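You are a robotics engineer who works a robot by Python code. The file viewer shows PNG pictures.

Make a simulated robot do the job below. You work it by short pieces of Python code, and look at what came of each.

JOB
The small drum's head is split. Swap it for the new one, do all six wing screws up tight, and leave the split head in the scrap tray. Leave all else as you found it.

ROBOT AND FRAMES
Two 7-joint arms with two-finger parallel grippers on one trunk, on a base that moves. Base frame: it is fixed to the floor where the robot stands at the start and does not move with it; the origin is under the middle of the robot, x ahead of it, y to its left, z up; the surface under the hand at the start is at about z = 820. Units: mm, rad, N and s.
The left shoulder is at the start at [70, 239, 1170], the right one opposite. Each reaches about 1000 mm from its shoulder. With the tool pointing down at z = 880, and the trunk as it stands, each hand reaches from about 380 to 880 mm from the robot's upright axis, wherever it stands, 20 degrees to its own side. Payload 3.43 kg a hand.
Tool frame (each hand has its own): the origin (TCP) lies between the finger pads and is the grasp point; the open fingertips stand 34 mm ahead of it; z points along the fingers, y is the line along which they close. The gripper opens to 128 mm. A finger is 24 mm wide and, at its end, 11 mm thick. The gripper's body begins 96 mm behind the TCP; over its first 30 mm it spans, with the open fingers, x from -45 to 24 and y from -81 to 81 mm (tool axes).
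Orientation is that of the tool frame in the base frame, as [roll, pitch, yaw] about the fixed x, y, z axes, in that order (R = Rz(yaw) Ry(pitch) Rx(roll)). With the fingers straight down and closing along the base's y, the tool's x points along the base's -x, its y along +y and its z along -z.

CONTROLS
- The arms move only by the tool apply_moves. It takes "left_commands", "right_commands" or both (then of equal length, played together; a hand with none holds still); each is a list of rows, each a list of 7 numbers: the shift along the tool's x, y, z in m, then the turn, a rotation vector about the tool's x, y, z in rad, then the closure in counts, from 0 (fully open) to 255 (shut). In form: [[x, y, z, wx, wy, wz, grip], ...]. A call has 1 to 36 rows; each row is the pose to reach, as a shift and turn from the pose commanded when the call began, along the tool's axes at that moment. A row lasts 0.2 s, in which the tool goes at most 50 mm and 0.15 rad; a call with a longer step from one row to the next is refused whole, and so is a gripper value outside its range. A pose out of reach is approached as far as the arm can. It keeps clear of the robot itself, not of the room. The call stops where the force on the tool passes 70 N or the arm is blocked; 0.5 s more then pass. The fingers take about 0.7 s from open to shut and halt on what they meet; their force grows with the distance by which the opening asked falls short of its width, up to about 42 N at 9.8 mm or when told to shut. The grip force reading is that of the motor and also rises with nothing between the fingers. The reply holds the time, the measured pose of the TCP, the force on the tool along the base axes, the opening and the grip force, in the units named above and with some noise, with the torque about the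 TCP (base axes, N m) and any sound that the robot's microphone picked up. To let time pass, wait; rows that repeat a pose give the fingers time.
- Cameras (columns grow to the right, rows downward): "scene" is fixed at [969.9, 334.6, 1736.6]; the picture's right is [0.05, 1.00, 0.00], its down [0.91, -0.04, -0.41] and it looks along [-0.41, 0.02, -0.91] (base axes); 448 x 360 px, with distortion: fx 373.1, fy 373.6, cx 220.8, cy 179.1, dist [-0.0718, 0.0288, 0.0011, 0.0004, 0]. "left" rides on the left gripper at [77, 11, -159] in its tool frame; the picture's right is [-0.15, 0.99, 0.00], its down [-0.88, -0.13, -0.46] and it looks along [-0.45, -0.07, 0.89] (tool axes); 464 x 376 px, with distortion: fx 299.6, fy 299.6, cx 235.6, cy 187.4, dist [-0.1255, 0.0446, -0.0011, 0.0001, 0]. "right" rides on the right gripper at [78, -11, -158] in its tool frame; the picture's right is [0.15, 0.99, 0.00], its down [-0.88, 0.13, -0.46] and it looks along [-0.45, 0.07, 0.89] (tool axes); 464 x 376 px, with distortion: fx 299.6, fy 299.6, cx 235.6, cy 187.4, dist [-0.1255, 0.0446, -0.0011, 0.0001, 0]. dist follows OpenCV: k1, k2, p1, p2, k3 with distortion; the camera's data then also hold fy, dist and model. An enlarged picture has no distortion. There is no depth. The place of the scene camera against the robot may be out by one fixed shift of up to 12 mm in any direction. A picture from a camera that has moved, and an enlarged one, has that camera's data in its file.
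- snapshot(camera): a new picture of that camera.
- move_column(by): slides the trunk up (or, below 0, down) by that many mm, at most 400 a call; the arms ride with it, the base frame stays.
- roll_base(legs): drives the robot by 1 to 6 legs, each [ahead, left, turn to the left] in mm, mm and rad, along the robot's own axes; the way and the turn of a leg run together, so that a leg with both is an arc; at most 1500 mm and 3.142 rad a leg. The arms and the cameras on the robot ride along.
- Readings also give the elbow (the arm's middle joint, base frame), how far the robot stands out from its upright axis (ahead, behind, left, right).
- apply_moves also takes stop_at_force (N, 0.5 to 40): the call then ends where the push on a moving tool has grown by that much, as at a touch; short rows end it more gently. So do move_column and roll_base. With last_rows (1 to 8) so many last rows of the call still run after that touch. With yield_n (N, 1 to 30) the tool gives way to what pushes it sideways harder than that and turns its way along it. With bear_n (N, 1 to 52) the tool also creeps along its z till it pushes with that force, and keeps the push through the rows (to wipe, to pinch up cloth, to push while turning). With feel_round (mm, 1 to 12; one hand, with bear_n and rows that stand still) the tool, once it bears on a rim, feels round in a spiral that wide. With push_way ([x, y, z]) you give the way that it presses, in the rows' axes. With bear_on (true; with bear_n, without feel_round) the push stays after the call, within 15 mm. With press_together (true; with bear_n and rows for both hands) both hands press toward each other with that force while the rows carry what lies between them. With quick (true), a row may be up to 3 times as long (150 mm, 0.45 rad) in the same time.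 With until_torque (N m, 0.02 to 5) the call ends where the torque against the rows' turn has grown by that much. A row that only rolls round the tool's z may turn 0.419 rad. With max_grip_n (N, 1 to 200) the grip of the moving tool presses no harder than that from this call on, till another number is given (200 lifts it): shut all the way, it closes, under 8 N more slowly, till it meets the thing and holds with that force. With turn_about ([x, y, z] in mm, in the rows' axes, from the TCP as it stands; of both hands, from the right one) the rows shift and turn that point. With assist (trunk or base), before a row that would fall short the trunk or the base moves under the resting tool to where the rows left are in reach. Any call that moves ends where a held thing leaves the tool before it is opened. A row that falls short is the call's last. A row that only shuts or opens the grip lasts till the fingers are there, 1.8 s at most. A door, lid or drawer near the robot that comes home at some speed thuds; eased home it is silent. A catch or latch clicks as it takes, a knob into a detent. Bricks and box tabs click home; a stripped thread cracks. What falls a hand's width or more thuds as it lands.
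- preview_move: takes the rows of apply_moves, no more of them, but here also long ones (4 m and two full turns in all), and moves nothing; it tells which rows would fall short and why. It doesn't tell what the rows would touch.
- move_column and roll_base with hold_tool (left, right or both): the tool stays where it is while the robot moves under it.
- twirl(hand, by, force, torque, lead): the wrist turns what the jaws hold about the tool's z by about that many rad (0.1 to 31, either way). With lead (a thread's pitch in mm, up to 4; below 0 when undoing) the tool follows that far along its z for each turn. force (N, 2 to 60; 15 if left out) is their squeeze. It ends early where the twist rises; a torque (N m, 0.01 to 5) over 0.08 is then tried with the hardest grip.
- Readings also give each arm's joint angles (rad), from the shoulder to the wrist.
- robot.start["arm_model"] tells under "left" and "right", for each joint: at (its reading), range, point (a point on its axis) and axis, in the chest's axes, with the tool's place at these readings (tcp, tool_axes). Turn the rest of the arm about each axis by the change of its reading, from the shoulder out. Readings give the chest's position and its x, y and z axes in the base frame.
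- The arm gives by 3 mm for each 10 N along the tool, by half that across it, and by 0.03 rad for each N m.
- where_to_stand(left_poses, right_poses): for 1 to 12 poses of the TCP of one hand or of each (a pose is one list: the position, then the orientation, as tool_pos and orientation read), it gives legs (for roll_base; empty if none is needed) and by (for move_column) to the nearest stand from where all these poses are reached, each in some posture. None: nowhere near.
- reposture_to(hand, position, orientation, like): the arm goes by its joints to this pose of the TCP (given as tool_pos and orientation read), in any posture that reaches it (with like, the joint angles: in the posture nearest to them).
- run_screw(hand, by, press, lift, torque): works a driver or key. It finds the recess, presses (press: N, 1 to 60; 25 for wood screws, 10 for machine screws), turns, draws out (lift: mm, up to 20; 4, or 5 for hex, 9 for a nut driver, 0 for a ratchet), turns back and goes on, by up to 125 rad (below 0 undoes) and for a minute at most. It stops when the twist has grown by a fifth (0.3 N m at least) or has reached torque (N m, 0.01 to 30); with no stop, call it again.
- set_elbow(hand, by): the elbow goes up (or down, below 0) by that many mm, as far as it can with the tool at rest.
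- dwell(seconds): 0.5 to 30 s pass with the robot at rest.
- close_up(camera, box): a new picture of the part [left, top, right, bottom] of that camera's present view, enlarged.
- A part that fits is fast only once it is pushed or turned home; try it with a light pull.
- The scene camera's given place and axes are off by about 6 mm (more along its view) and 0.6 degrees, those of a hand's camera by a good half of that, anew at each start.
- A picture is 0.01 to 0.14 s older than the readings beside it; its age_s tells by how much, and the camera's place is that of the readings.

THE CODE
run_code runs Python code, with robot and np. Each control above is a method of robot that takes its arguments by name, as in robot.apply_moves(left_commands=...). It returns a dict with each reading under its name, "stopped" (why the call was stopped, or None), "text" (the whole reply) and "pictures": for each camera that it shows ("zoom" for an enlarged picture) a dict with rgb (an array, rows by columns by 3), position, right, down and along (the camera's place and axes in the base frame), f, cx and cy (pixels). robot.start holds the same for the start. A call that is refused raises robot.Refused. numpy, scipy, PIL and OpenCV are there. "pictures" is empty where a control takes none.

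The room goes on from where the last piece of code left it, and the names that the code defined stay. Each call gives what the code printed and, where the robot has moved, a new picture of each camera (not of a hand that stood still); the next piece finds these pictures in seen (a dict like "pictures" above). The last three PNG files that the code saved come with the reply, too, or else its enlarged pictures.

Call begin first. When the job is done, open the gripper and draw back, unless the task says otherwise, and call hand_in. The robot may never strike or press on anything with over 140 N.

Request:
begin()

```text
The code runs in /workdir/runs/start0.
clock: 0.0
left_tool_pos: [338.3, 399.8, 1082.3]
left_orientation: [-3.14, 0.001, -3.14]
left_contact_force: [0.4, 0.9, -0.5]
left_torque: [0.03, 0.0, -0.03]
left_grip_width: 128.0
left_gripper_force: 0.1
left_joint angles: [0.08, 2.016, 0.178, 2.419, -1.086, 1.405, -2.311]
left_elbow: [86.6, 623.1, 1359.9]
right_tool_pos: [436.5, 75.7, 1111.2]
right_orientation: [-3.139, -0.001, 3.14]
right_contact_force: [0.2, -0.4, 0.1]
right_torque: [0.01, 0.0, 0.02]
right_grip_width: 128.0
right_gripper_force: 0.0
right_joint angles: [1.824, 0.11, -1.34, 1.874, -1.251, 1.733, -1.319]
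right_elbow: [482.0, -255.9, 1283.4]
trunk travel left (down, up): [-650.0, 290.0]
robot x, y, heading: [3.5, -2.3, 0.004]
stands out: [562.0, 299.0, 713.0, 323.0]
chest position: [3.7, 1.9, 1170.4]
chest axes: [[1.0, 0.0, -0.003], [0.0, 1.0, -0.0019], [0.003, 0.0019, 1.0]]
at 0 s; pictures: scene, right, left
```

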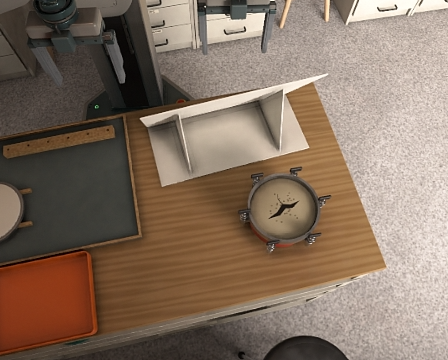

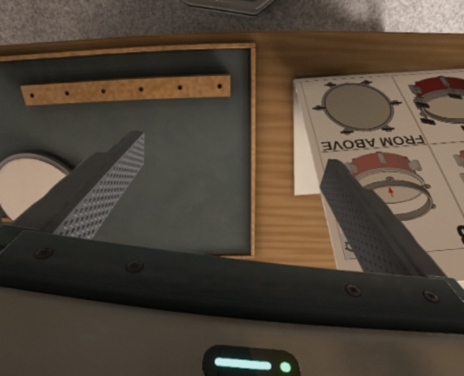

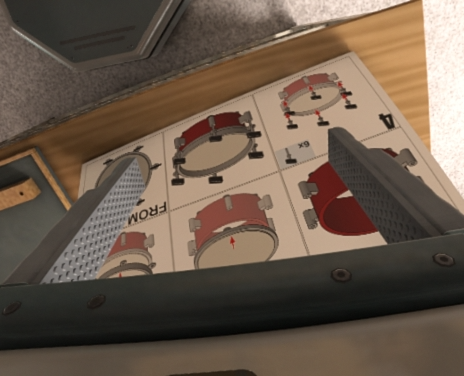

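```python
import numpy as np, cv2
from PIL import Image
print(robot.start.keys())
for k,v in robot.start['pictures'].items():
    print(k, {a:(b if a!='rgb' else b.shape) for a,b in v.items()})
print(robot.start['arm_model'])
print(robot.start['text'])
r=robot.close_up(camera='scene', box=[225,150,345,265])
r=robot.close_up(camera='scene', box=[0,100,160,260])
r=robot.close_up(camera='left', box=[60,40,464,300])
```

```text
dict_keys(['stopped', 'text', 'clock', 'left_tool_pos', 'left_orientation', 'left_contact_force', 'left_torque', 'left_grip_width', 'left_gripper_force', 'left_joint angles', 'left_elbow', 'right_tool_pos', 'right_orientation', 'right_contact_force', 'right_torque', 'right_grip_width', 'right_gripper_force', 'right_joint angles', 'right_elbow', 'trunk travel left (down, up)', 'robot x, y, heading', 'stands out', 'chest position', 'chest axes', 'pictures', 'arm_model'])
scene {'position': array([ 969.9,  334.6, 1736.6]), 'right': array([0.0461, 0.9989, 0.    ]), 'down': array([ 0.9093, -0.042 , -0.414 ]), 'along': array([-0.4135,  0.0191, -0.9103]), 'f': 373.1, 'cx': 220.8, 'cy': 179.1, 'fy': 373.6, 'dist': array([-0.0718,  0.0288,  0.0011,  0.0004,  0.    ]), 'model': 'radial', 'age_s': 0.105, 'rgb': (360, 448, 3)}
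right {'position': array([ 357.7,   63. , 1270.4]), 'right': array([-0.147 ,  0.9891, -0.0016]), 'down': array([0.8811, 0.1317, 0.4541]), 'along': array([ 0.4494,  0.0654, -0.891 ]), 'f': 299.6, 'cx': 235.6, 'cy': 187.4, 'fy': 299.6, 'dist': array([-1.255e-01,  4.460e-02, -1.100e-03,  1.000e-04,  0.000e+00]), 'model': 'radial', 'age_s': 0.015, 'rgb': (376, 464, 3)}
left {'position': array([ 262.1,  409.6, 1241.5]), 'right': array([ 0.1462,  0.9893, -0.0028]), 'down': array([ 0.8803, -0.1288,  0.4566]), 'along': array([ 0.4514, -0.0693, -0.8897]), 'f': 299.6, 'cx': 235.6, 'cy': 187.4, 'fy': 299.6, 'dist': array([-1.255e-01,  4.460e-02, -1.100e-03,  1.000e-04,  0.000e+00]), 'model': 'radial', 'age_s': 0.045, 'rgb': (376, 464, 3)}
{'left': {'at': [0.08081, 2.01516, 0.17785, 2.4185, -1.08507, 1.40551, -2.31151], 'range': [[-1.15192, 2.96706], [-0.40143, 2.56563], [-2.56563, 2.56563], [0.03491, 2.51327], [-2.86234, 2.86234], [-2.00713, 2.00713], [-3.00197, 3.00197]], 'point': [[66.5, 161.1, 0.9], [66.5, 237.2, 1.0], [61.9, 353.1, 56.3], [82.7, 621.2, 193.1], [177.4, 560.5, 190.8], [330.1, 394.1, 153.6], [330.4, 394.2, 98.6]], 'axis': [[0.0, -1.0, -0.0019], [0.9965, -0.0002, 0.0837], [0.036, -0.9021, -0.4301], [0.2507, 0.4248, -0.8699], [-0.6672, 0.7269, 0.1627], [0.7374, 0.6755, 0.0056], [-0.0054, -0.0024, 1.0]], 'slides': [False, False, False, False, False, False, False], 'tcp': [331.4, 394.7, -82.4], 'tool_axes': [[-1.0, -0.001, -0.0054], [-0.001, 1.0, 0.0024], [0.0054, 0.0024, -1.0]]}, 'right': {'at': [1.82474, 0.10943, -1.33954, 1.87431, -1.25053, 1.73364, -1.32017], 'range': [[-1.15192, 2.96706], [-0.40143, 2.56563], [-2.56563, 2.56563], [0.03491, 2.51327], [-2.86234, 2.86234], [-2.00713, 2.00713], [-3.00197, 3.00197]], 'point': [[66.5, -165.5, 0.2], [66.5, -241.7, 0.1],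 [190.1, -255.8, 32.5], [479.8, -257.1, 116.4], [483.9, -148.1, 144.3], [427.8, 70.6, 181.8], [428.1, 70.8, 126.8]], 'axis': [[0.0, -1.0, -0.0019], [0.2541, 0.0018, -0.9672], [0.9614, -0.1096, 0.2523], [-0.2715, -0.2296, 0.9347], [-0.2448, 0.9557, 0.1636], [-0.9689, -0.2473, -0.0054], [0.0049, 0.0028, -1.0]], 'slides': [False, False, False, False, False, False, False], 'tcp': [429.0, 71.3, -54.2], 'tool_axes': [[-1.0, 0.0007, -0.0049], [0.0007, 1.0, 0.0028], [0.0049, 0.0028, -1.0]]}}
clock: 0.0
left_tool_pos: [338.3, 399.8, 1082.3]
left_orientation: [-3.14, 0.001, -3.14]
left_contact_force: [0.4, 0.9, -0.5]
left_torque: [0.03, 0.0, -0.03]
left_grip_width: 128.0
left_gripper_force: 0.1
left_joint angles: [0.08, 2.016, 0.178, 2.419, -1.086, 1.405, -2.311]
left_elbow: [86.6, 623.1, 1359.9]
right_tool_pos: [436.5, 75.7, 1111.2]
right_orientation: [-3.139, -0.001, 3.14]
right_contact_force: [0.2, -0.4, 0.1]
right_torque: [0.01, 0.0, 0.02]
right_grip_width: 128.0
right_gripper_force: 0.0
right_joint angles: [1.824, 0.11, -1.34, 1.874, -1.251, 1.733, -1.319]
right_elbow: [482.0, -255.9, 1283.4]
trunk travel left (down, up): [-650.0, 290.0]
robot x, y, heading: [3.5, -2.3, 0.004]
stands out: [562.0, 299.0, 713.0, 323.0]
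chest position: [3.7, 1.9, 1170.4]
chest axes: [[1.0, 0.0, -0.003], [0.0, 1.0, -0.0019], [0.003, 0.0019, 1.0]]
at 0 s; pictures: 002_zoom.png, 003_zoom.png, 004_zoom.png
```

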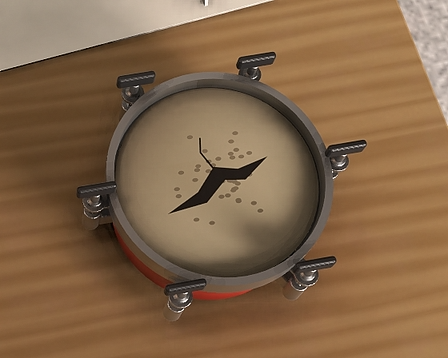

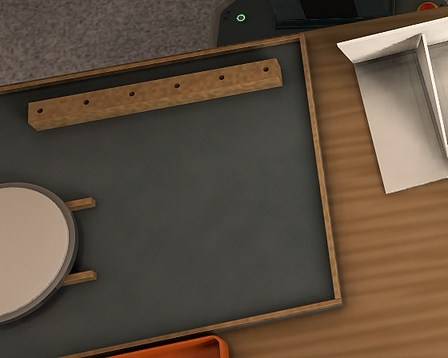

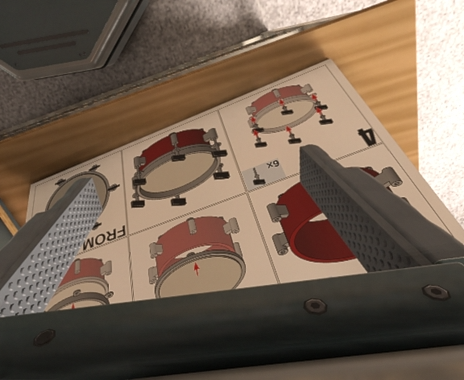

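```python
import time
from scipy.spatial.transform import Rotation as Rot
np.set_printoptions(precision=3, suppress=True, linewidth=150)
def ray(p,u,v):
    fy=p.get('fy',p['f'])
    K=np.array([[p['f'],0,p['cx']],[0,fy,p['cy']],[0,0,1.]])
    d=p.get('dist',None)
    if d is None: d=np.zeros(5)
    xy=cv2.undistortPointsIter(np.array([[[u,v]]],float),K,np.array(d,float),None,None,(3,100,1e-9))[0,0]
    r=xy[0]*np.array(p['right'])+xy[1]*np.array(p['down'])+np.array(p['along'])
    return np.array(p['position'],float), r/np.linalg.norm(r)
def onz(p,u,v,z):
    o,r=ray(p,u,v); return o+r*(z-o[2])/r[2]
def proj(p,P):
    P=np.atleast_2d(np.array(P,float))-p['position']
    X=np.stack([P@p['right'],P@p['down'],P@p['along']],1)
    fy=p.get('fy',p['f'])
    K=np.array([[p['f'],0,p['cx']],[0,fy,p['cy']],[0,0,1.]])
    d=p.get('dist',None)
    if d is None: d=np.zeros(5)
    return cv2.projectPoints(X,np.zeros(3),np.zeros(3),K,np.array(d,float))[0][:,0]
def tri(obs):
    A=np.zeros((3,3));b=np.zeros(3);rs=[]
    for p,u,v in obs:
        o,r=ray(p,u,v);M=np.eye(3)-np.outer(r,r);A+=M;b+=M@o;rs.append((o,M))
    P=np.linalg.solve(A,b)
    return P,[round(float(np.linalg.norm(M@(P-o))),2) for o,M in rs]
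S0=robot.start['pictures']['scene']
for n,(u,v,z) in dict(drum=(284,207,920),cardbase1=(161,186,820),cardbase2=(308,149,820),cardtop1=(140,117,1000),cardtop2=(328,74,1000),tablecorner=(386,267,820),tc2=(313,83,820),
   rack_r=(110,128,845),rack_l=(13,148,845),newhead=(0,210,840),matc1=(125,114,825),matc2=(142,237,825),tray1=(90,251,840),tray2=(98,333,840)).items():
    print(n,onz(S0,u,v,z))
print([m for m in dir(robot) if not m.startswith('_')])
```

```text
drum [676.963 495.542 920.   ]
cardbase1 [566.391 192.708 820.   ]
cardbase2 [471.944 603.219 820.   ]
cardtop1 [ 465.744  166.89  1000.   ]
cardtop2 [ 357.267  633.306 1000.   ]
tablecorner [810.353 750.92  820.   ]
tc2 [241.193 653.275 820.   ]
rack_r [392.21   48.062 845.   ]
rack_l [ 442.627 -221.678  845.   ]
newhead [ 623.821 -224.831  840.   ]
matc1 [333.048  82.159 825.   ]
matc2 [706.378 148.093 825.   ]
tray1 [740.861  24.065 840.   ]
tray2 [930.234  58.872 840.   ]
['Refused', 'start']
at 0 s; pictures: none, as the robot has not moved
```

```python
ST=dict(robot.start)
GRIP={'left':0,'right':0}
def upd(r):
    global ST
    for k,v in r.items():
        if k!='pictures': ST[k]=v
    return r
def pose(h):
    return np.array(ST[h+'_tool_pos'],float), Rot.from_euler('xyz',ST[h+'_orientation']).as_matrix()
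def Rz(a): return Rot.from_rotvec([0,0,a]).as_matrix()
def Ry(a): return Rot.from_rotvec([0,a,0]).as_matrix()
def Rx(a): return Rot.from_rotvec([a,0,0]).as_matrix()
RD=np.diag([-1.,1,-1])
def down(yaw): return Rz(yaw)@RD
def eul(R): return Rot.from_matrix(R).as_euler('xyz').tolist()
def mkrows(h,P=None,R=None,grip=None,step=35,astep=0.12,n=None,frm=None):
    p0,R0=frm if frm is not None else pose(h)
    P=p0 if P is None else np.array(P,float); R=R0 if R is None else R
    d=R0.T@(P-p0); w=Rot.from_matrix(R0.T@R).as_rotvec()
    if n is None: n=max(1,int(np.ceil(np.linalg.norm(d)/step)),int(np.ceil(np.linalg.norm(w)/astep)))
    g=GRIP[h] if grip is None else grip
    return [list(d*(i/n)/1000)+list(w*(i/n))+[g] for i in range(1,n+1)]
def brief(r,h):
    print(h,'t=%.1f'%r['clock'],'pos',r[h+'_tool_pos'],'ori',r[h+'_orientation'],'F',r[h+'_contact_force'],'T',r[h+'_torque'],'w',r[h+'_grip_width'],'gf',r[h+'_gripper_force'],'STOP:' if r['stopped'] else '',r['stopped'] or '')
    for l in r['text'].split('\n'):
        k=l.split(':')[0]
        if k.startswith(('left_','right_','clock','trunk travel','robot x','stands out','chest')): continue
        if l.strip(): print('   >',l)
def go(h,P=None,R=None,grip=None,step=35,astep=0.12,n=None,quiet=False,**kw):
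    rows=mkrows(h,P,R,grip,step,astep,n)
    if grip is not None: GRIP[h]=grip
    r=upd(robot.apply_moves(**{h+'_commands':[[float(x) for x in row] for row in rows]},**kw))
    if not quiet or r['stopped']: brief(r,h)
    return r
def prev(h,P=None,R=None):
    rows=mkrows(h,P,R,None,50,0.15)
    if len(rows)>36: rows=mkrows(h,P,R,None,n=36)
    r=robot.preview_move(**{h+'_commands':[[float(x) for x in row] for row in rows]})
    print(r['text']); return r
def save(p,name,rot=False,scale=1):
    im=Image.fromarray(np.asarray(p['rgb']).astype(np.uint8))
    if rot: im=im.rotate(180)
    if scale!=1: im=im.resize((int(im.width*scale),int(im.height*scale)),Image.LANCZOS)
    im.save(name)
prev('left',[400,380,1200],Ry(-0.55)@RD)
r=go('left',[400,380,1200],Ry(-0.55)@RD)
print(r['text'])
```

```text
every row is in reach
left t=2.5 pos [400.1, 377.3, 1200.7] ori [-3.141, 0.548, -3.139] F [0.6, -0.5, 0.2] T [0.03, 0.03, 0.0] w 128.0 gf 0.1  
   > left joints allow a turn about the tool's z of: [0.873, -5.585]
clock: 2.5
left_tool_pos: [400.1, 377.3, 1200.7]
left_orientation: [-3.141, 0.548, -3.139]
left_contact_force: [0.6, -0.5, 0.2]
left_torque: [0.03, 0.03, 0.0]
left_grip_width: 128.0
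left_gripper_force: 0.1
left_joint angles: [0.291, 2.019, 0.34, 2.433, -1.244, 1.283, -2.192]
left_elbow: [42.2, 620.8, 1366.1]
right_tool_pos: [436.5, 75.9, 1111.3]
right_orientation: [-3.139, -0.001, 3.14]
right_contact_force: [-0.4, -0.5, 0.6]
right_torque: [0.01, -0.01, -0.01]
right_grip_width: 128.0
right_gripper_force: 0.0
right_joint angles: [1.824, 0.108, -1.34, 1.871, -1.25, 1.735, -1.321]
right_elbow: [481.6, -254.9, 1288.7]
left joints allow a turn about the tool's z of: [0.873, -5.585]
trunk travel left (down, up): [-650.0, 290.0]
robot x, y, heading: [3.5, -2.3, 0.004]
stands out: [562.0, 299.0, 709.0, 322.0]
chest position: [3.4, 1.8, 1170.4]
chest axes: [[1.0, 0.0, -0.0027], [0.0, 1.0, -0.0018], [0.0027, 0.0018, 1.0]]
at 2 s; pictures: scene, left
```

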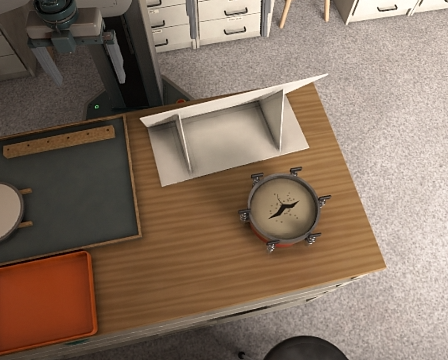

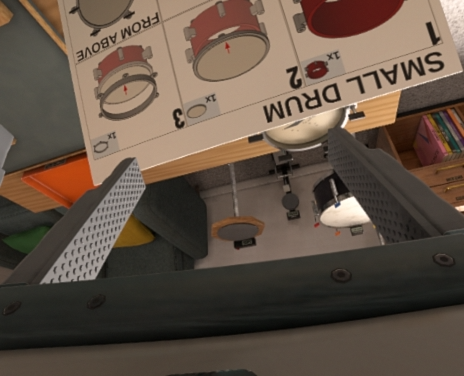

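```python
r=robot.close_up(camera='left', box=[50,0,464,200])
save(r['pictures']['zoom'],'a.png',rot=True,scale=2)
print(r['pictures']['zoom']['rgb'].shape, r['pictures']['zoom']['position'])
r=go('left',[370,385,1200],Ry(-0.15)@RD)
r=robot.close_up(camera='left', box=[40,0,260,180])
save(r['pictures']['zoom'],'b.png',rot=True,scale=2)
r=robot.close_up(camera='left', box=[220,0,440,180])
save(r['pictures']['zoom'],'c.png',rot=True,scale=2)
```

```text
(380, 464, 3) [ 251.1  387.7 1296.3]
left t=3.8 pos [369.1, 385.1, 1201.2] ori [3.142, 0.149, 3.138] F [0.3, -0.4, 0.0] T [0.0, -0.02, 0.01] w 128.0 gf 0.0  
   > left joints allow a turn about the tool's z of: [0.698, -5.76]
at 4 s; pictures: scene, left, a.png, b.png, c.png
```

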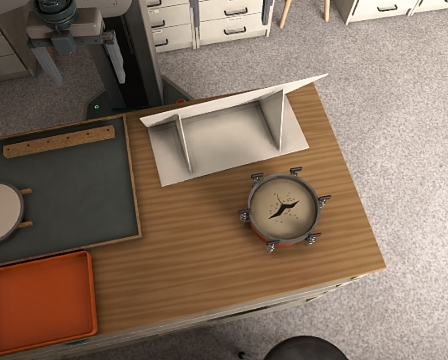

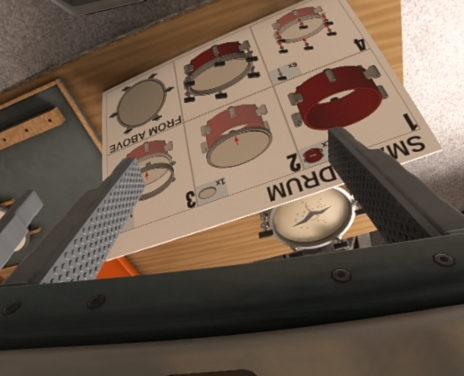

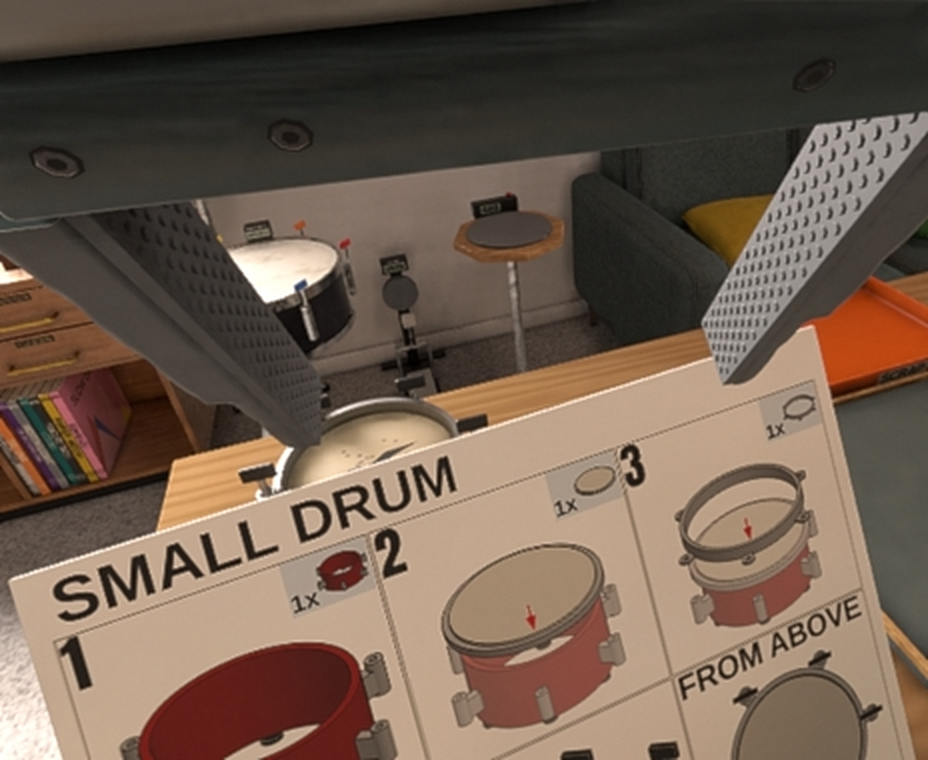

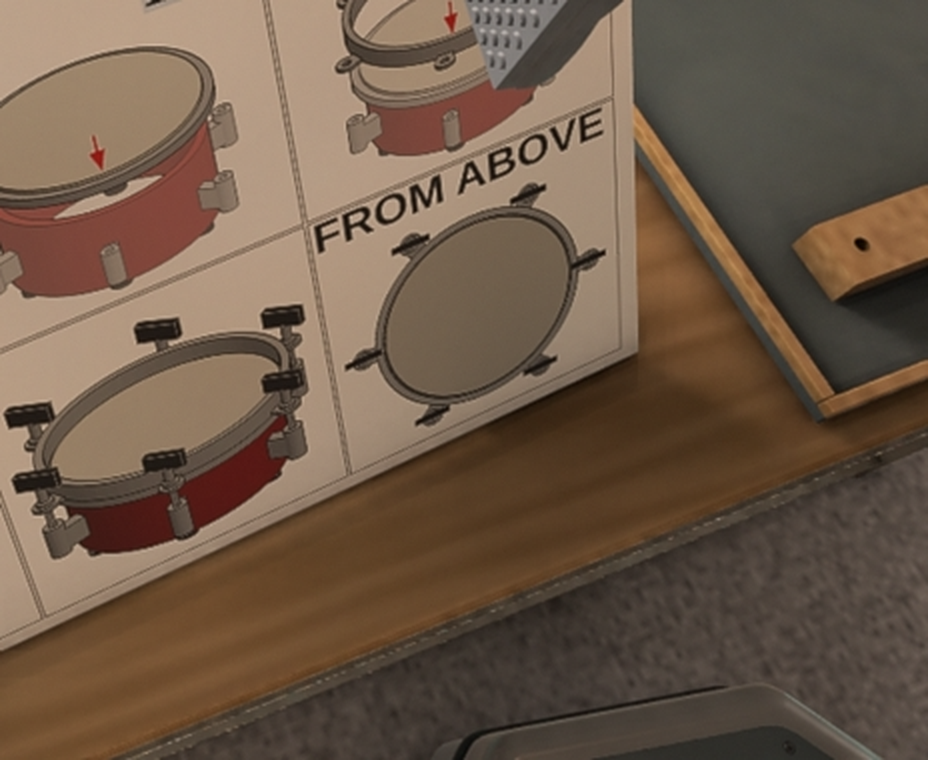

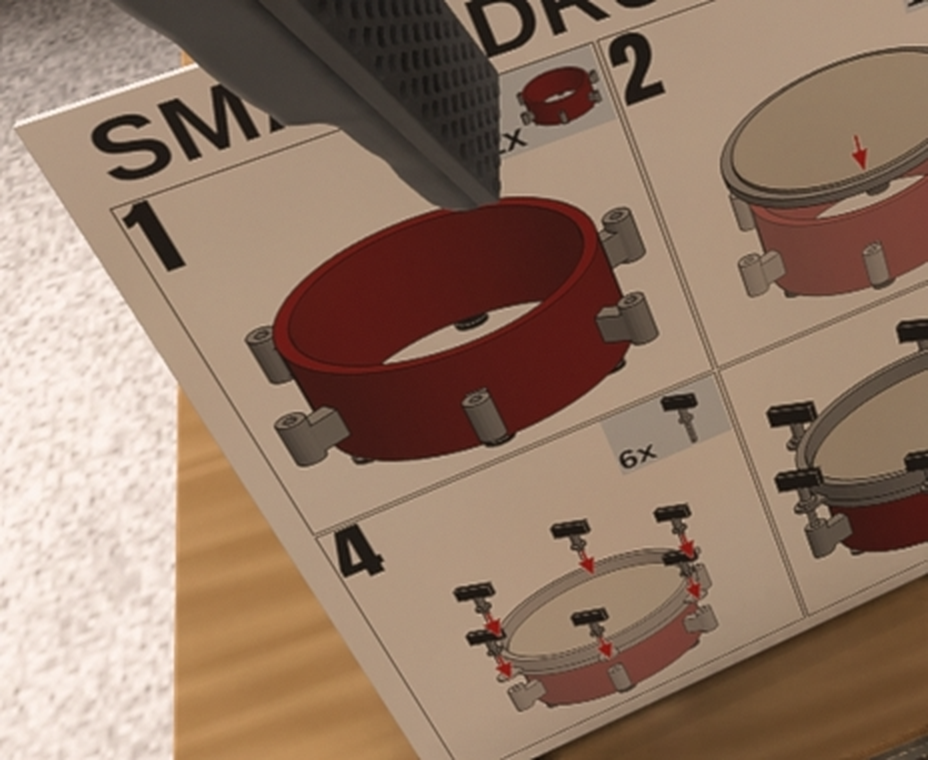

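```python
L=seen['left']; S=seen['scene']
print(tri([(L,441,150),(S,328,74)]))
print(tri([(L,103,92),(S,140,117)]))
print(tri([(L,312,215),(S,284,207)]))
L0=robot.start['pictures']['left']
print('card bottom', tri([(L,103,92),(L0,80,165)]))
print(onz(L,103,92,820), onz(L0,80,165,820), onz(L0,356,53,820))
print(onz(S,140,117,tri([(L,441,150),(S,328,74)])[0][2]))
r=robot.where_to_stand(left_poses=[[780,520,930]+eul(RD),[580,480,930]+eul(RD),[400,-50,900]+eul(RD)])
print(r)
```

```text
(array([ 437.568,  592.042, 1094.43 ]), [2.84, 2.84])
(array([382.763, 152.233, 867.483]), [15.79, 15.79])
(array([672.608, 497.319, 907.689]), [0.64, 0.64])
card bottom (array([386.5  , 167.594, 863.635]), [0.52, 0.52])
[396.592 146.738 820.   ] [401.377 139.922 820.   ] [300.692 564.419 820.   ]
[ 530.376  188.39  1094.43 ]
{'stopped': None, 'text': 'legs: [[0.0, 225.0, 0.0], [0.0, 0.0, -0.524]]\nby: 100.0', 'legs': [[0.0, 225.0, 0.0], [0.0, 0.0, -0.524]], 'by': 100.0, 'pictures': {}}
at 4 s; pictures: scene
```

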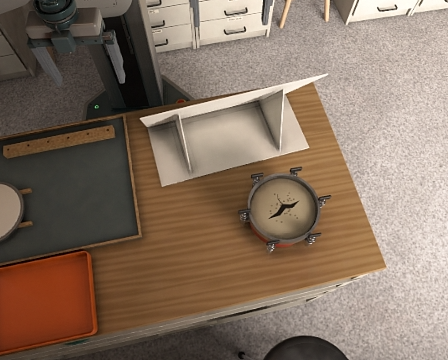

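```python
prev('left',[640,480,1190],RD)
r=go('left',[640,480,1190],RD)
print(r['left_elbow'], r['left_joint angles'])
L=r['pictures']['left']
c=proj(L,[673,497,900])[0]; print(c)
def zoom(cam,P,half,name=None,scale=2,pic=None,rot=False):
    p=pic if pic is not None else robot.snapshot(camera=cam)['pictures'][cam]
    c=proj(p,P)[0]
    H,W=p['rgb'].shape[:2]
    hw=half; hh=half*380/464
    b=[c[0]-hw,c[1]-hh,c[0]+hw,c[1]+hh]
    dx=max(0,-b[0])-max(0,b[2]-W); dy=max(0,-b[1])-max(0,b[3]-H)
    b=[int(round(x)) for x in (b[0]+dx,b[1]+dy,b[2]+dx,b[3]+dy)]
    z=robot.close_up(camera=cam,box=b)['pictures']['zoom']
    if name: save(z,name,scale=scale,rot=rot)
    return z
Z1=zoom('left',[673,497,890],90,'a.png')
print({k:v for k,v in Z1.items() if k!='rgb'})
```

```text
every row is in reach
left t=7.0 pos [639.4, 478.6, 1190.1] ori [-3.141, 0.0, 3.141] F [-0.4, -0.3, 0.5] T [0.02, 0.01, -0.02] w 128.0 gf 0.0  
   > left joints allow a turn about the tool's z of: [0.0, -6.109]
[299.3, 523.8, 1396.0] [-0.714, 2.37, 0.721, 1.229, -0.981, 1.611, -2.93]
Traceback (most recent call last):
  File "code6", line 5, in <module>
    L=r['pictures']['left']
      ~~~~~~~~~~~~~^^^^^^^^
KeyError: 'left'
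at 7 s; pictures: scene, left
```

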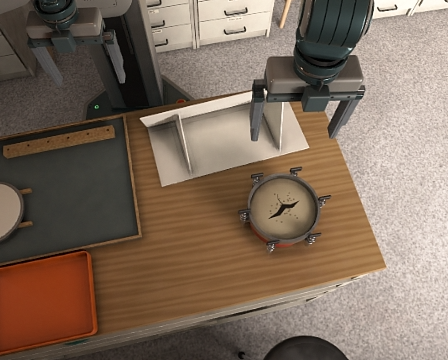

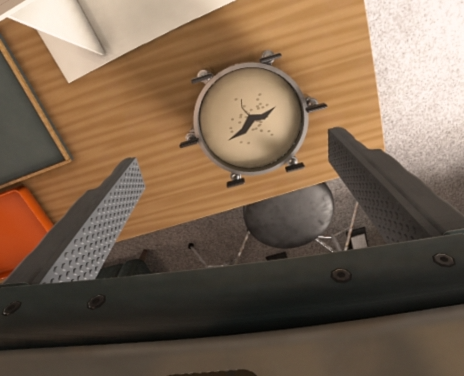

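```python
def snap(cam): return robot.snapshot(camera=cam)['pictures'][cam]
def zoom(cam,P,half,name=None,scale=2,pic=None,rot=False):
    p=pic if pic is not None else snap(cam)
    c=proj(p,P)[0]
    H,W=p['rgb'].shape[:2]
    hw=half; hh=half*(380/464 if cam!='scene' else 360/448)
    b=[c[0]-hw,c[1]-hh,c[0]+hw,c[1]+hh]
    dx=max(0,-b[0])-max(0,b[2]-W); dy=max(0,-b[1])-max(0,b[3]-H)
    b=[int(round(x)) for x in (b[0]+dx,b[1]+dy,b[2]+dx,b[3]+dy)]
    z=robot.close_up(camera=cam,box=b)['pictures']['zoom']
    if name: save(z,name,scale=scale,rot=rot)
    return z
Z1=zoom('left',[673,497,900],90,'a.png')
print({k:v for k,v in Z1.items() if k!='rgb'})
ZS1=zoom('scene',[673,497,900],55,'b.png')
print({k:v for k,v in ZS1.items() if k!='rgb'})
ZS2=zoom('scene',[765,480,900],30,'c.png')
```

```text
{'position': array([ 563.2,  491.6, 1348.9]), 'right': array([0.15 , 0.989, 0.001]), 'down': array([ 0.879, -0.134,  0.457]), 'along': array([ 0.452, -0.067, -0.889]), 'f': 742.7, 'cx': 194.0, 'cy': 378.3, 'age_s': 0.02}
{'position': array([ 969.9,  334.6, 1736.6]), 'right': array([0.046, 0.999, 0.   ]), 'down': array([ 0.909, -0.042, -0.414]), 'along': array([-0.413,  0.019, -0.91 ]), 'f': 1492.1, 'cx': -27.1, 'cy': 60.9, 'age_s': 0.081}
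at 7 s; pictures: a.png, b.png, c.png
```

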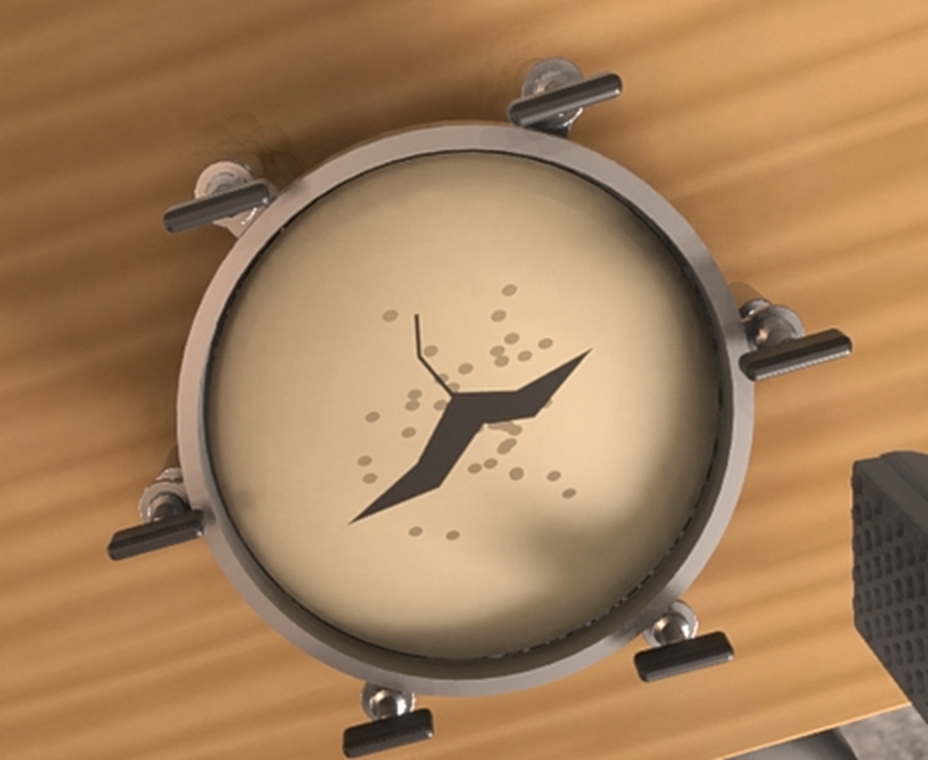

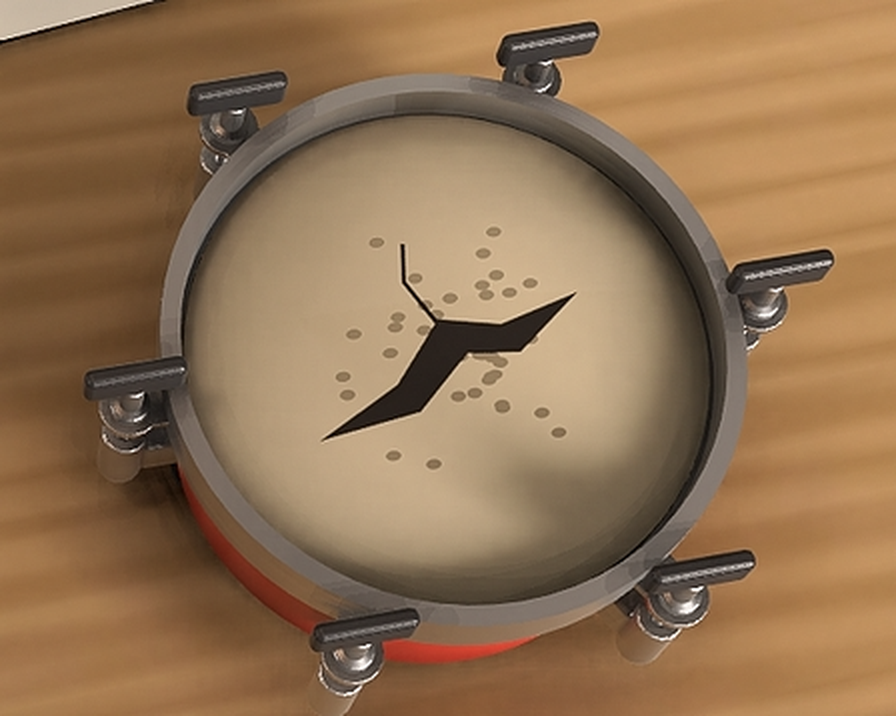

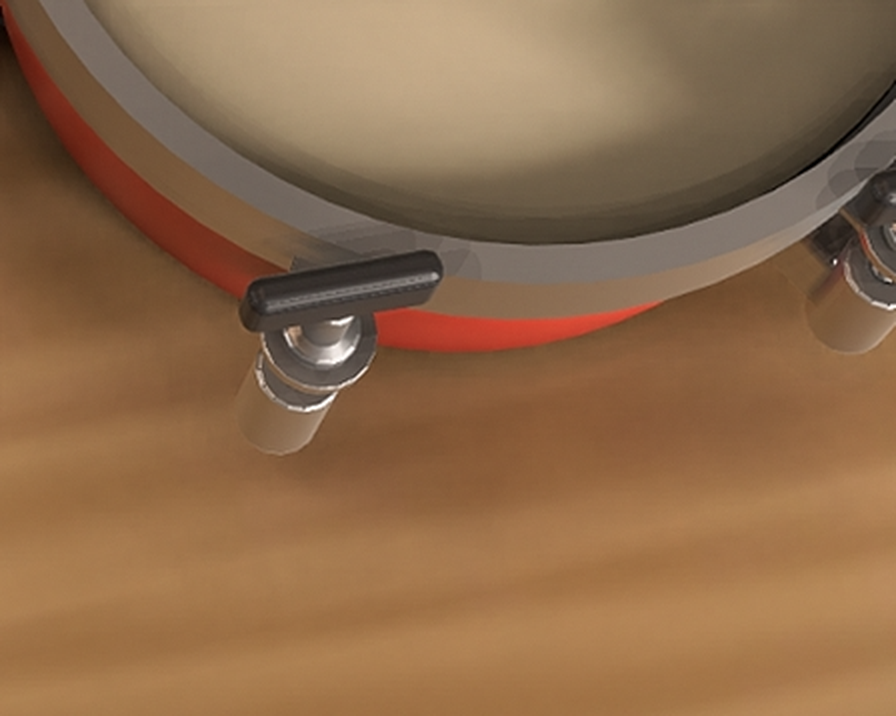

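```python
r=go('right',[620,-220,1110],RD)
R1=snap('right')
ZR1=zoom('right',[620,-250,840],110,'a.png')
```

```text
right t=10.6 pos [617.7, -221.1, 1109.5] ori [3.141, 0.001, -3.139] F [0.1, 1.1, -1.0] T [0.01, -0.02, 0.0] w 128.0 gf 0.0  
   > right joints allow a turn about the tool's z of: [5.411, -0.873]
at 11 s; pictures: scene, right, a.png
```

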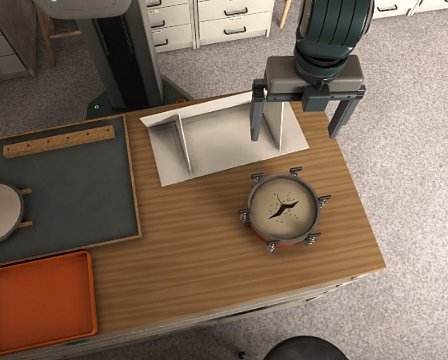

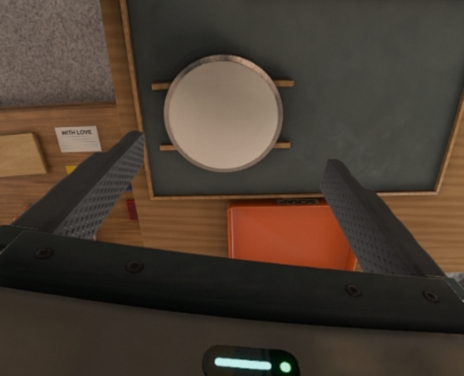

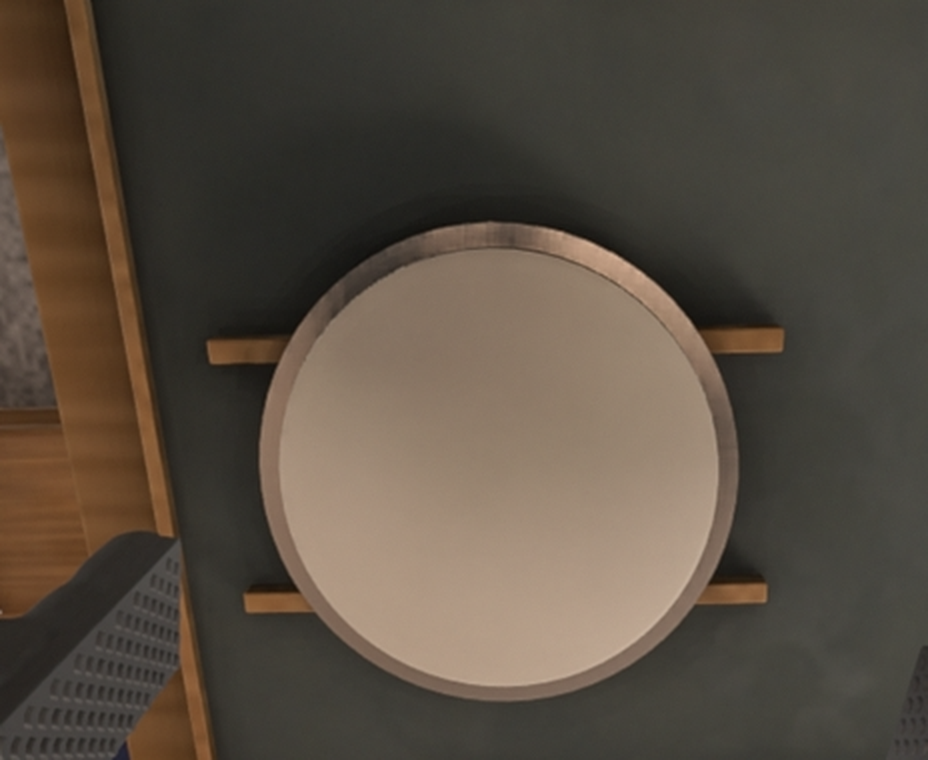

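```python
ZR1b=zoom('right',[625,-260,840],80)
prev('right',[430,-260,960],Ry(-0.45)@RD)
r=go('right',[430,-260,1050],Ry(-0.2)@RD)
R2=snap('right')
r=go('right',[430,-260,960],Ry(-0.5)@RD)
print(r['right_elbow'],r['right_joint angles'])
R3=snap('right')
ZR3=zoom('right',[625,-260,840],90,'a.png')
save(R2,'b.png',scale=2)
```

```text
right hand would fall short: row 5 (row 5: joint 4 at its end (1 is at the shoulder); short by 46.0 mm and 0.087 rad; the last pose is in reach with the trunk moved by -200.0 mm; with assist the robot looks for a place from which the rows are in reach)
right t=12.6 pos [431.1, -260.0, 1052.7] ori [3.139, 0.196, 3.14] F [-0.1, -0.2, 0.3] T [-0.01, 0.0, 0.0] w 128.0 gf 0.1  
   > right joints allow a turn about the tool's z of: [4.712, -1.222]
right t=13.3 pos [431.4, -261.0, 1032.4] ori [-3.141, 0.259, 3.139] F [0.0, 0.4, -0.4] T [0.03, -0.01, -0.01] w 128.0 gf 0.1  
   > right hand out of reach, approached as far as the arm can: row 1 (row 1: joint 4 at its end (1 is at the shoulder); short by 11.0 mm and 0.035 rad)
   > right joints allow a turn about the tool's z of: [4.538, -1.222]
[308.2, -591.1, 1227.4] [1.822, 1.037, -1.503, 2.513, -1.529, 1.613, -1.663]
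at 13 s; pictures: scene, right, a.png, b.png
```

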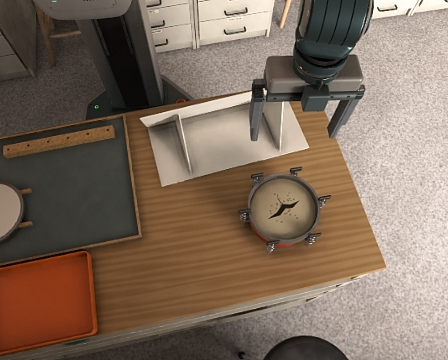

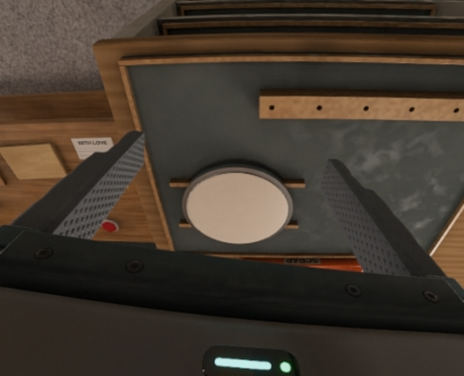

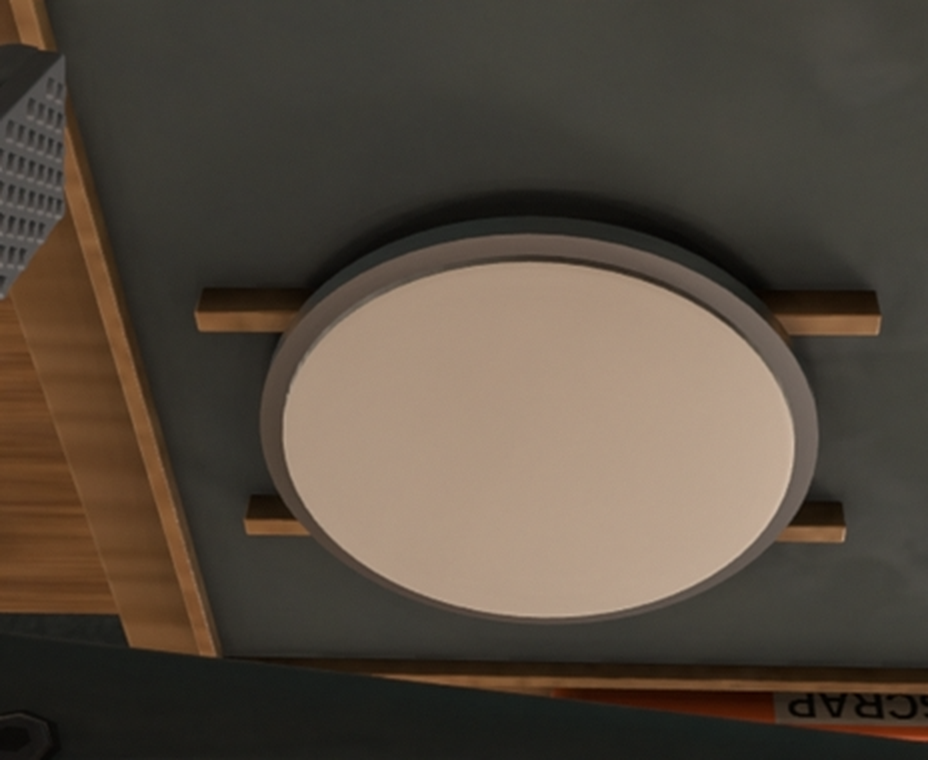

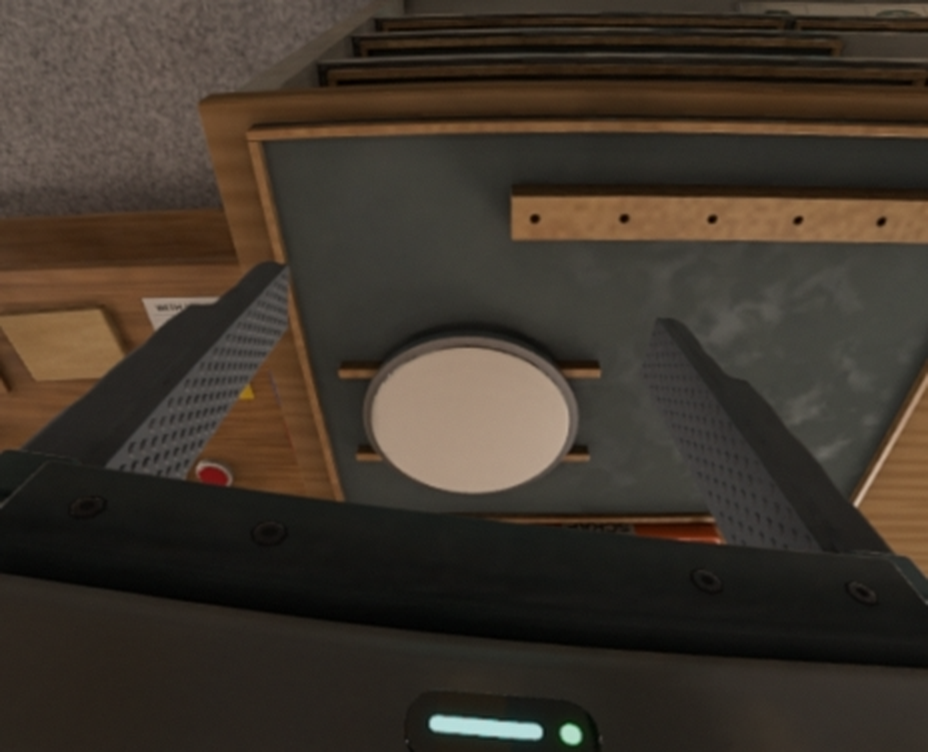

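```python
def h2(u,v,s=2): return ((u+0.5)/s-0.5,(v+0.5)/s-0.5)
def T2(*obs): return tri([(p,*h2(u,v)) for p,u,v in obs])
print(T2((ZR1,207,341),(ZR3,195,311)))
print(T2((ZR1,211,364),(ZR3,196,331)))
print(T2((ZR1,783,330),(ZR3,881,314)))
print(T2((ZR1,783,351),(ZR3,881,334)))
print(T2((ZR1,246,612),(ZR3,245,533)))
print(T2((ZR1,766,601),(ZR3,845,541)))
from scipy.optimize import least_squares
def fitcircle(obs,x0,fixz=None,fixr=None):
    rs=[ray(p,*h2(u,v)) for p,pts in obs for u,v in pts]
    def f(x):
        z=x[2] if fixz is None else fixz; rr=x[3] if fixr is None else fixr
        return [np.linalg.norm((o+r*(z-o[2])/r[2])[:2]-x[:2])-rr for o,r in rs]+[1e-4*(x[2]-x0[2]),1e-4*(x[3]-x0[3])]
    s=least_squares(f,x0); return s.x, np.round(s.fun[:-2],1)
print('membrane',fitcircle([(ZR1,[(500,249),(280,465),(718,465),(505,686),(400,267),(620,278)]),(ZR3,[(535,262),(283,432),(794,440),(545,617)])],[625,-260,840,80]))
print('ring top',fitcircle([(ZR1,[(259,462),(738,462),(505,701)]),(ZR3,[(535,234),(260,415),(818,425),(545,624)])],[625,-260,840,88]))
for nm,(u,v) in dict(ringbot=(535,216),ringtop=(535,234),membase=(535,255),memtop=(535,262),stickbot=(202,289),sticktop=(195,311)).items():
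    o,r=ray(ZR3,*h2(u,v)); print(nm,o,r,onz(ZR3,*h2(u,v),835))
```

```text
(array([ 614.252, -341.671,  837.106]), [0.15, 0.15])
(array([ 621.736, -340.756,  837.347]), [0.49, 0.49])
(array([ 581.462, -146.006,  837.15 ]), [0.14, 0.14])
(array([ 588.027, -144.387,  838.152]), [0.34, 0.34])
(array([ 711.833, -325.653,  836.635]), [0.21, 0.21])
(array([ 677.525, -129.556,  838.437]), [0.2, 0.2])
membrane (array([ 645.222, -235.485,  849.737,   77.328]), array([-1. , -0. , -0.4,  0.5,  0.2,  1.5, -0.3,  0.1, -0.3, -0.3]))
ring top (array([ 646.105, -235.705,  846.181,   84.843]), array([ 0.3, -0. ,  0. , -0.2, -0.1,  0.2, -0.2]))
ringbot [ 314.4 -271.6 1165.6] [ 0.603  0.056 -0.796] [ 564.853 -248.228  835.   ]
ringtop [ 314.4 -271.6 1165.6] [ 0.612  0.058 -0.789] [ 571.056 -247.352  835.   ]
membase [ 314.4 -271.6 1165.6] [ 0.623  0.06  -0.78 ] [ 578.453 -246.307  835.   ]
memtop [ 314.4 -271.6 1165.6] [ 0.627  0.06  -0.777] [ 580.958 -245.953  835.   ]
stickbot [ 314.4 -271.6 1165.6] [ 0.655 -0.153 -0.74 ] [ 607.213 -339.853  835.   ]
sticktop [ 314.4 -271.6 1165.6] [ 0.666 -0.155 -0.73 ] [ 616.132 -341.966  835.   ]
at 13 s; pictures: none, as the robot has not moved
```

```python
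r=go('right',[450,-100,1150],Ry(0.0)@RD)
r=go('right',[380,-30,1150],Ry(0.35)@RD)
R4=snap('right'); save(R4,'a.png',scale=2)
r=go('right',[380,-200,1150],Ry(0.35)@RD)
R5=snap('right'); save(R5,'b.png',scale=2)
print(r['text'])
```

```text
right t=15.1 pos [450.1, -98.4, 1149.1] ori [3.141, 0.006, 3.141] F [0.6, -0.3, -0.4] T [-0.01, 0.01, -0.02] w 128.0 gf 0.1  
   > right joints allow a turn about the tool's z of: [5.236, -1.571]
right t=16.3 pos [378.2, -30.8, 1149.4] ori [-3.139, -0.35, 3.141] F [0.0, 0.3, -0.3] T [0.0, 0.03, -0.03] w 128.0 gf 0.1  
   > right joints allow a turn about the tool's z of: [5.585, -1.745]
right t=17.9 pos [380.4, -198.6, 1150.2] ori [3.14, -0.35, -3.14] F [0.0, 0.5, 1.0] T [0.0, -0.01, 0.0] w 128.0 gf 0.2  
   > right joints allow a turn about the tool's z of: [5.411, -1.396]
clock: 17.9
left_tool_pos: [639.2, 480.2, 1191.5]
left_orientation: [-3.141, 0.0, 3.141]
left_contact_force: [0.0, 1.0, 0.2]
left_torque: [-0.01, -0.02, -0.02]
left_grip_width: 128.0
left_gripper_force: 0.0
left_joint angles: [-0.716, 2.37, 0.721, 1.223, -0.979, 1.613, -2.934]
left_elbow: [301.0, 525.5, 1393.5]
right_tool_pos: [380.4, -198.6, 1150.2]
right_orientation: [3.14, -0.35, -3.14]
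right_contact_force: [0.0, 0.5, 1.0]
right_torque: [0.0, -0.01, 0.0]
right_grip_width: 128.0
right_gripper_force: 0.2
right_joint angles: [1.908, 0.775, -1.374, 2.119, -0.775, 1.836, -1.635]
right_elbow: [375.8, -515.9, 1283.1]
right joints allow a turn about the tool's z of: [5.411, -1.396]
trunk travel left (down, up): [-650.0, 290.0]
robot x, y, heading: [3.5, -2.3, 0.004]
stands out: [685.0, 299.0, 608.0, 590.0]
chest position: [5.3, 1.2, 1168.6]
chest axes: [[1.0, 0.0001, -0.0039], [-0.0001, 1.0, -0.0008], [0.0039, 0.0008, 1.0]]
at 18 s; pictures: scene, right, a.png, b.png
```

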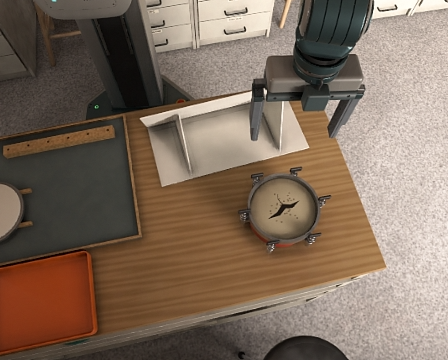

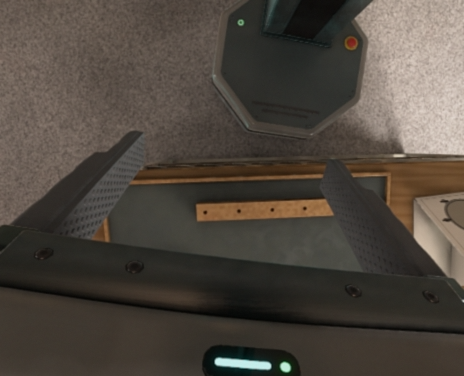

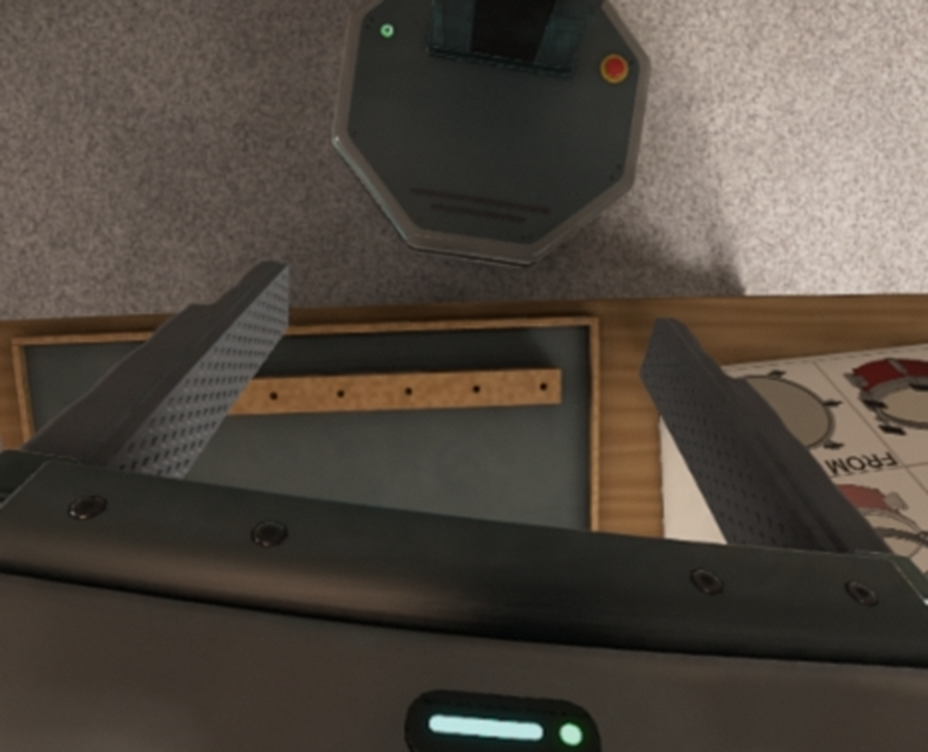

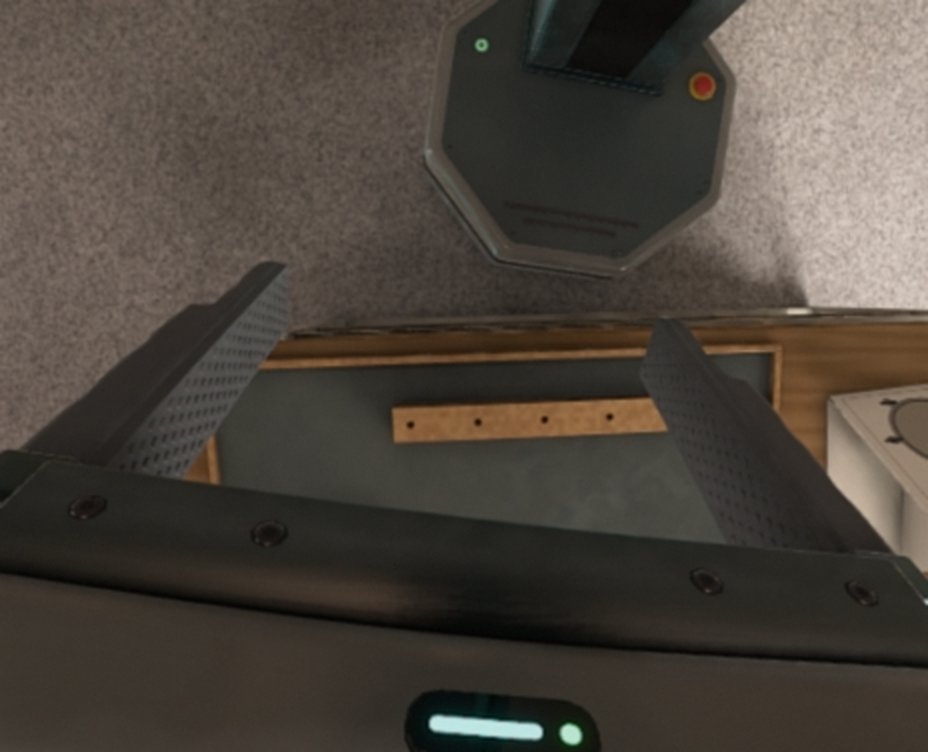

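```python
print(T2((R4,410,246),(R5,497,260)), T2((R4,530,262),(R5,622,274)), T2((R4,335,141),(R5,427,154)),T2((R4,632,188),(R5,719,203)))
U=np.array([0.9855,0.1697,0]);V=np.array([-0.1697,0.9855,0])
def uv(P): return np.array([P@U,P@V,P[2]])
for p,u,v in [(R4,400,303),(R4,900,295),(R4,30,319),(R5,400,334),(R5,900,323),(R2,205,99),(R2,900,90)]:
    print(uv(onz(p,*h2(u,v),820)))
print('handles',uv(onz(R5,*h2(795,311),700)),uv(onz(R5,*h2(795,311),300)))
print(T2((R5,410,425),(R2,535,218)),T2((R5,478,422),(R2,624,218)),T2((R5,544,420),(R2,712,219),(R4,341,394)),T2((R5,609,417),(R2,798,220),(R4,408,391)))
for u,v in [(274,396),(341,394),(408,391),(476,389),(543,386)]: print(onz(R4,*h2(u,v),848),uv(onz(R4,*h2(u,v),848)))
```

```text
(array([ 275.371, -116.461,  204.302]), [2.01, 2.01]) (array([276.856,  95.522, 295.56 ]), [1.33, 1.33]) (array([ 112.909, -268.877,  243.636]), [0.89, 0.89]) (array([122.613, 256.805, 281.188]), [0.47, 0.47])
[ 349.992 -139.859  820.   ]
[354.022 315.675 820.   ]
[ 350.091 -462.236  820.   ]
[ 349.918 -304.509  820.   ]
[353.235 155.53  820.   ]
[ 352.129 -498.056  820.   ]
[352.563 -79.291 820.   ]
handles [344.395 122.315 700.   ] [359.267 372.622 300.   ]
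(array([ 466.332, -222.042,  851.086]), [0.32, 0.32]) (array([ 457.404, -168.147,  850.03 ]), [0.89, 0.89]) (array([ 447.944, -114.537,  850.03 ]), [0.44, 1.44, 1.56]) (array([438.374, -61.423, 851.099]), [0.56, 1.5, 1.69])
[ 455.633 -168.295  848.   ] [ 420.467 -243.176  848.   ]
[ 446.747 -114.559  848.   ] [ 420.828 -188.711  848.   ]
[437.175 -61.361 848.   ] [ 420.423 -134.66   848.   ]
[428.349  -7.226 848.   ] [420.912 -79.812 848.   ]
[418.775  46.546 848.   ] [420.602 -25.195 848.   ]
at 18 s; pictures: none, as the robot has not moved
```

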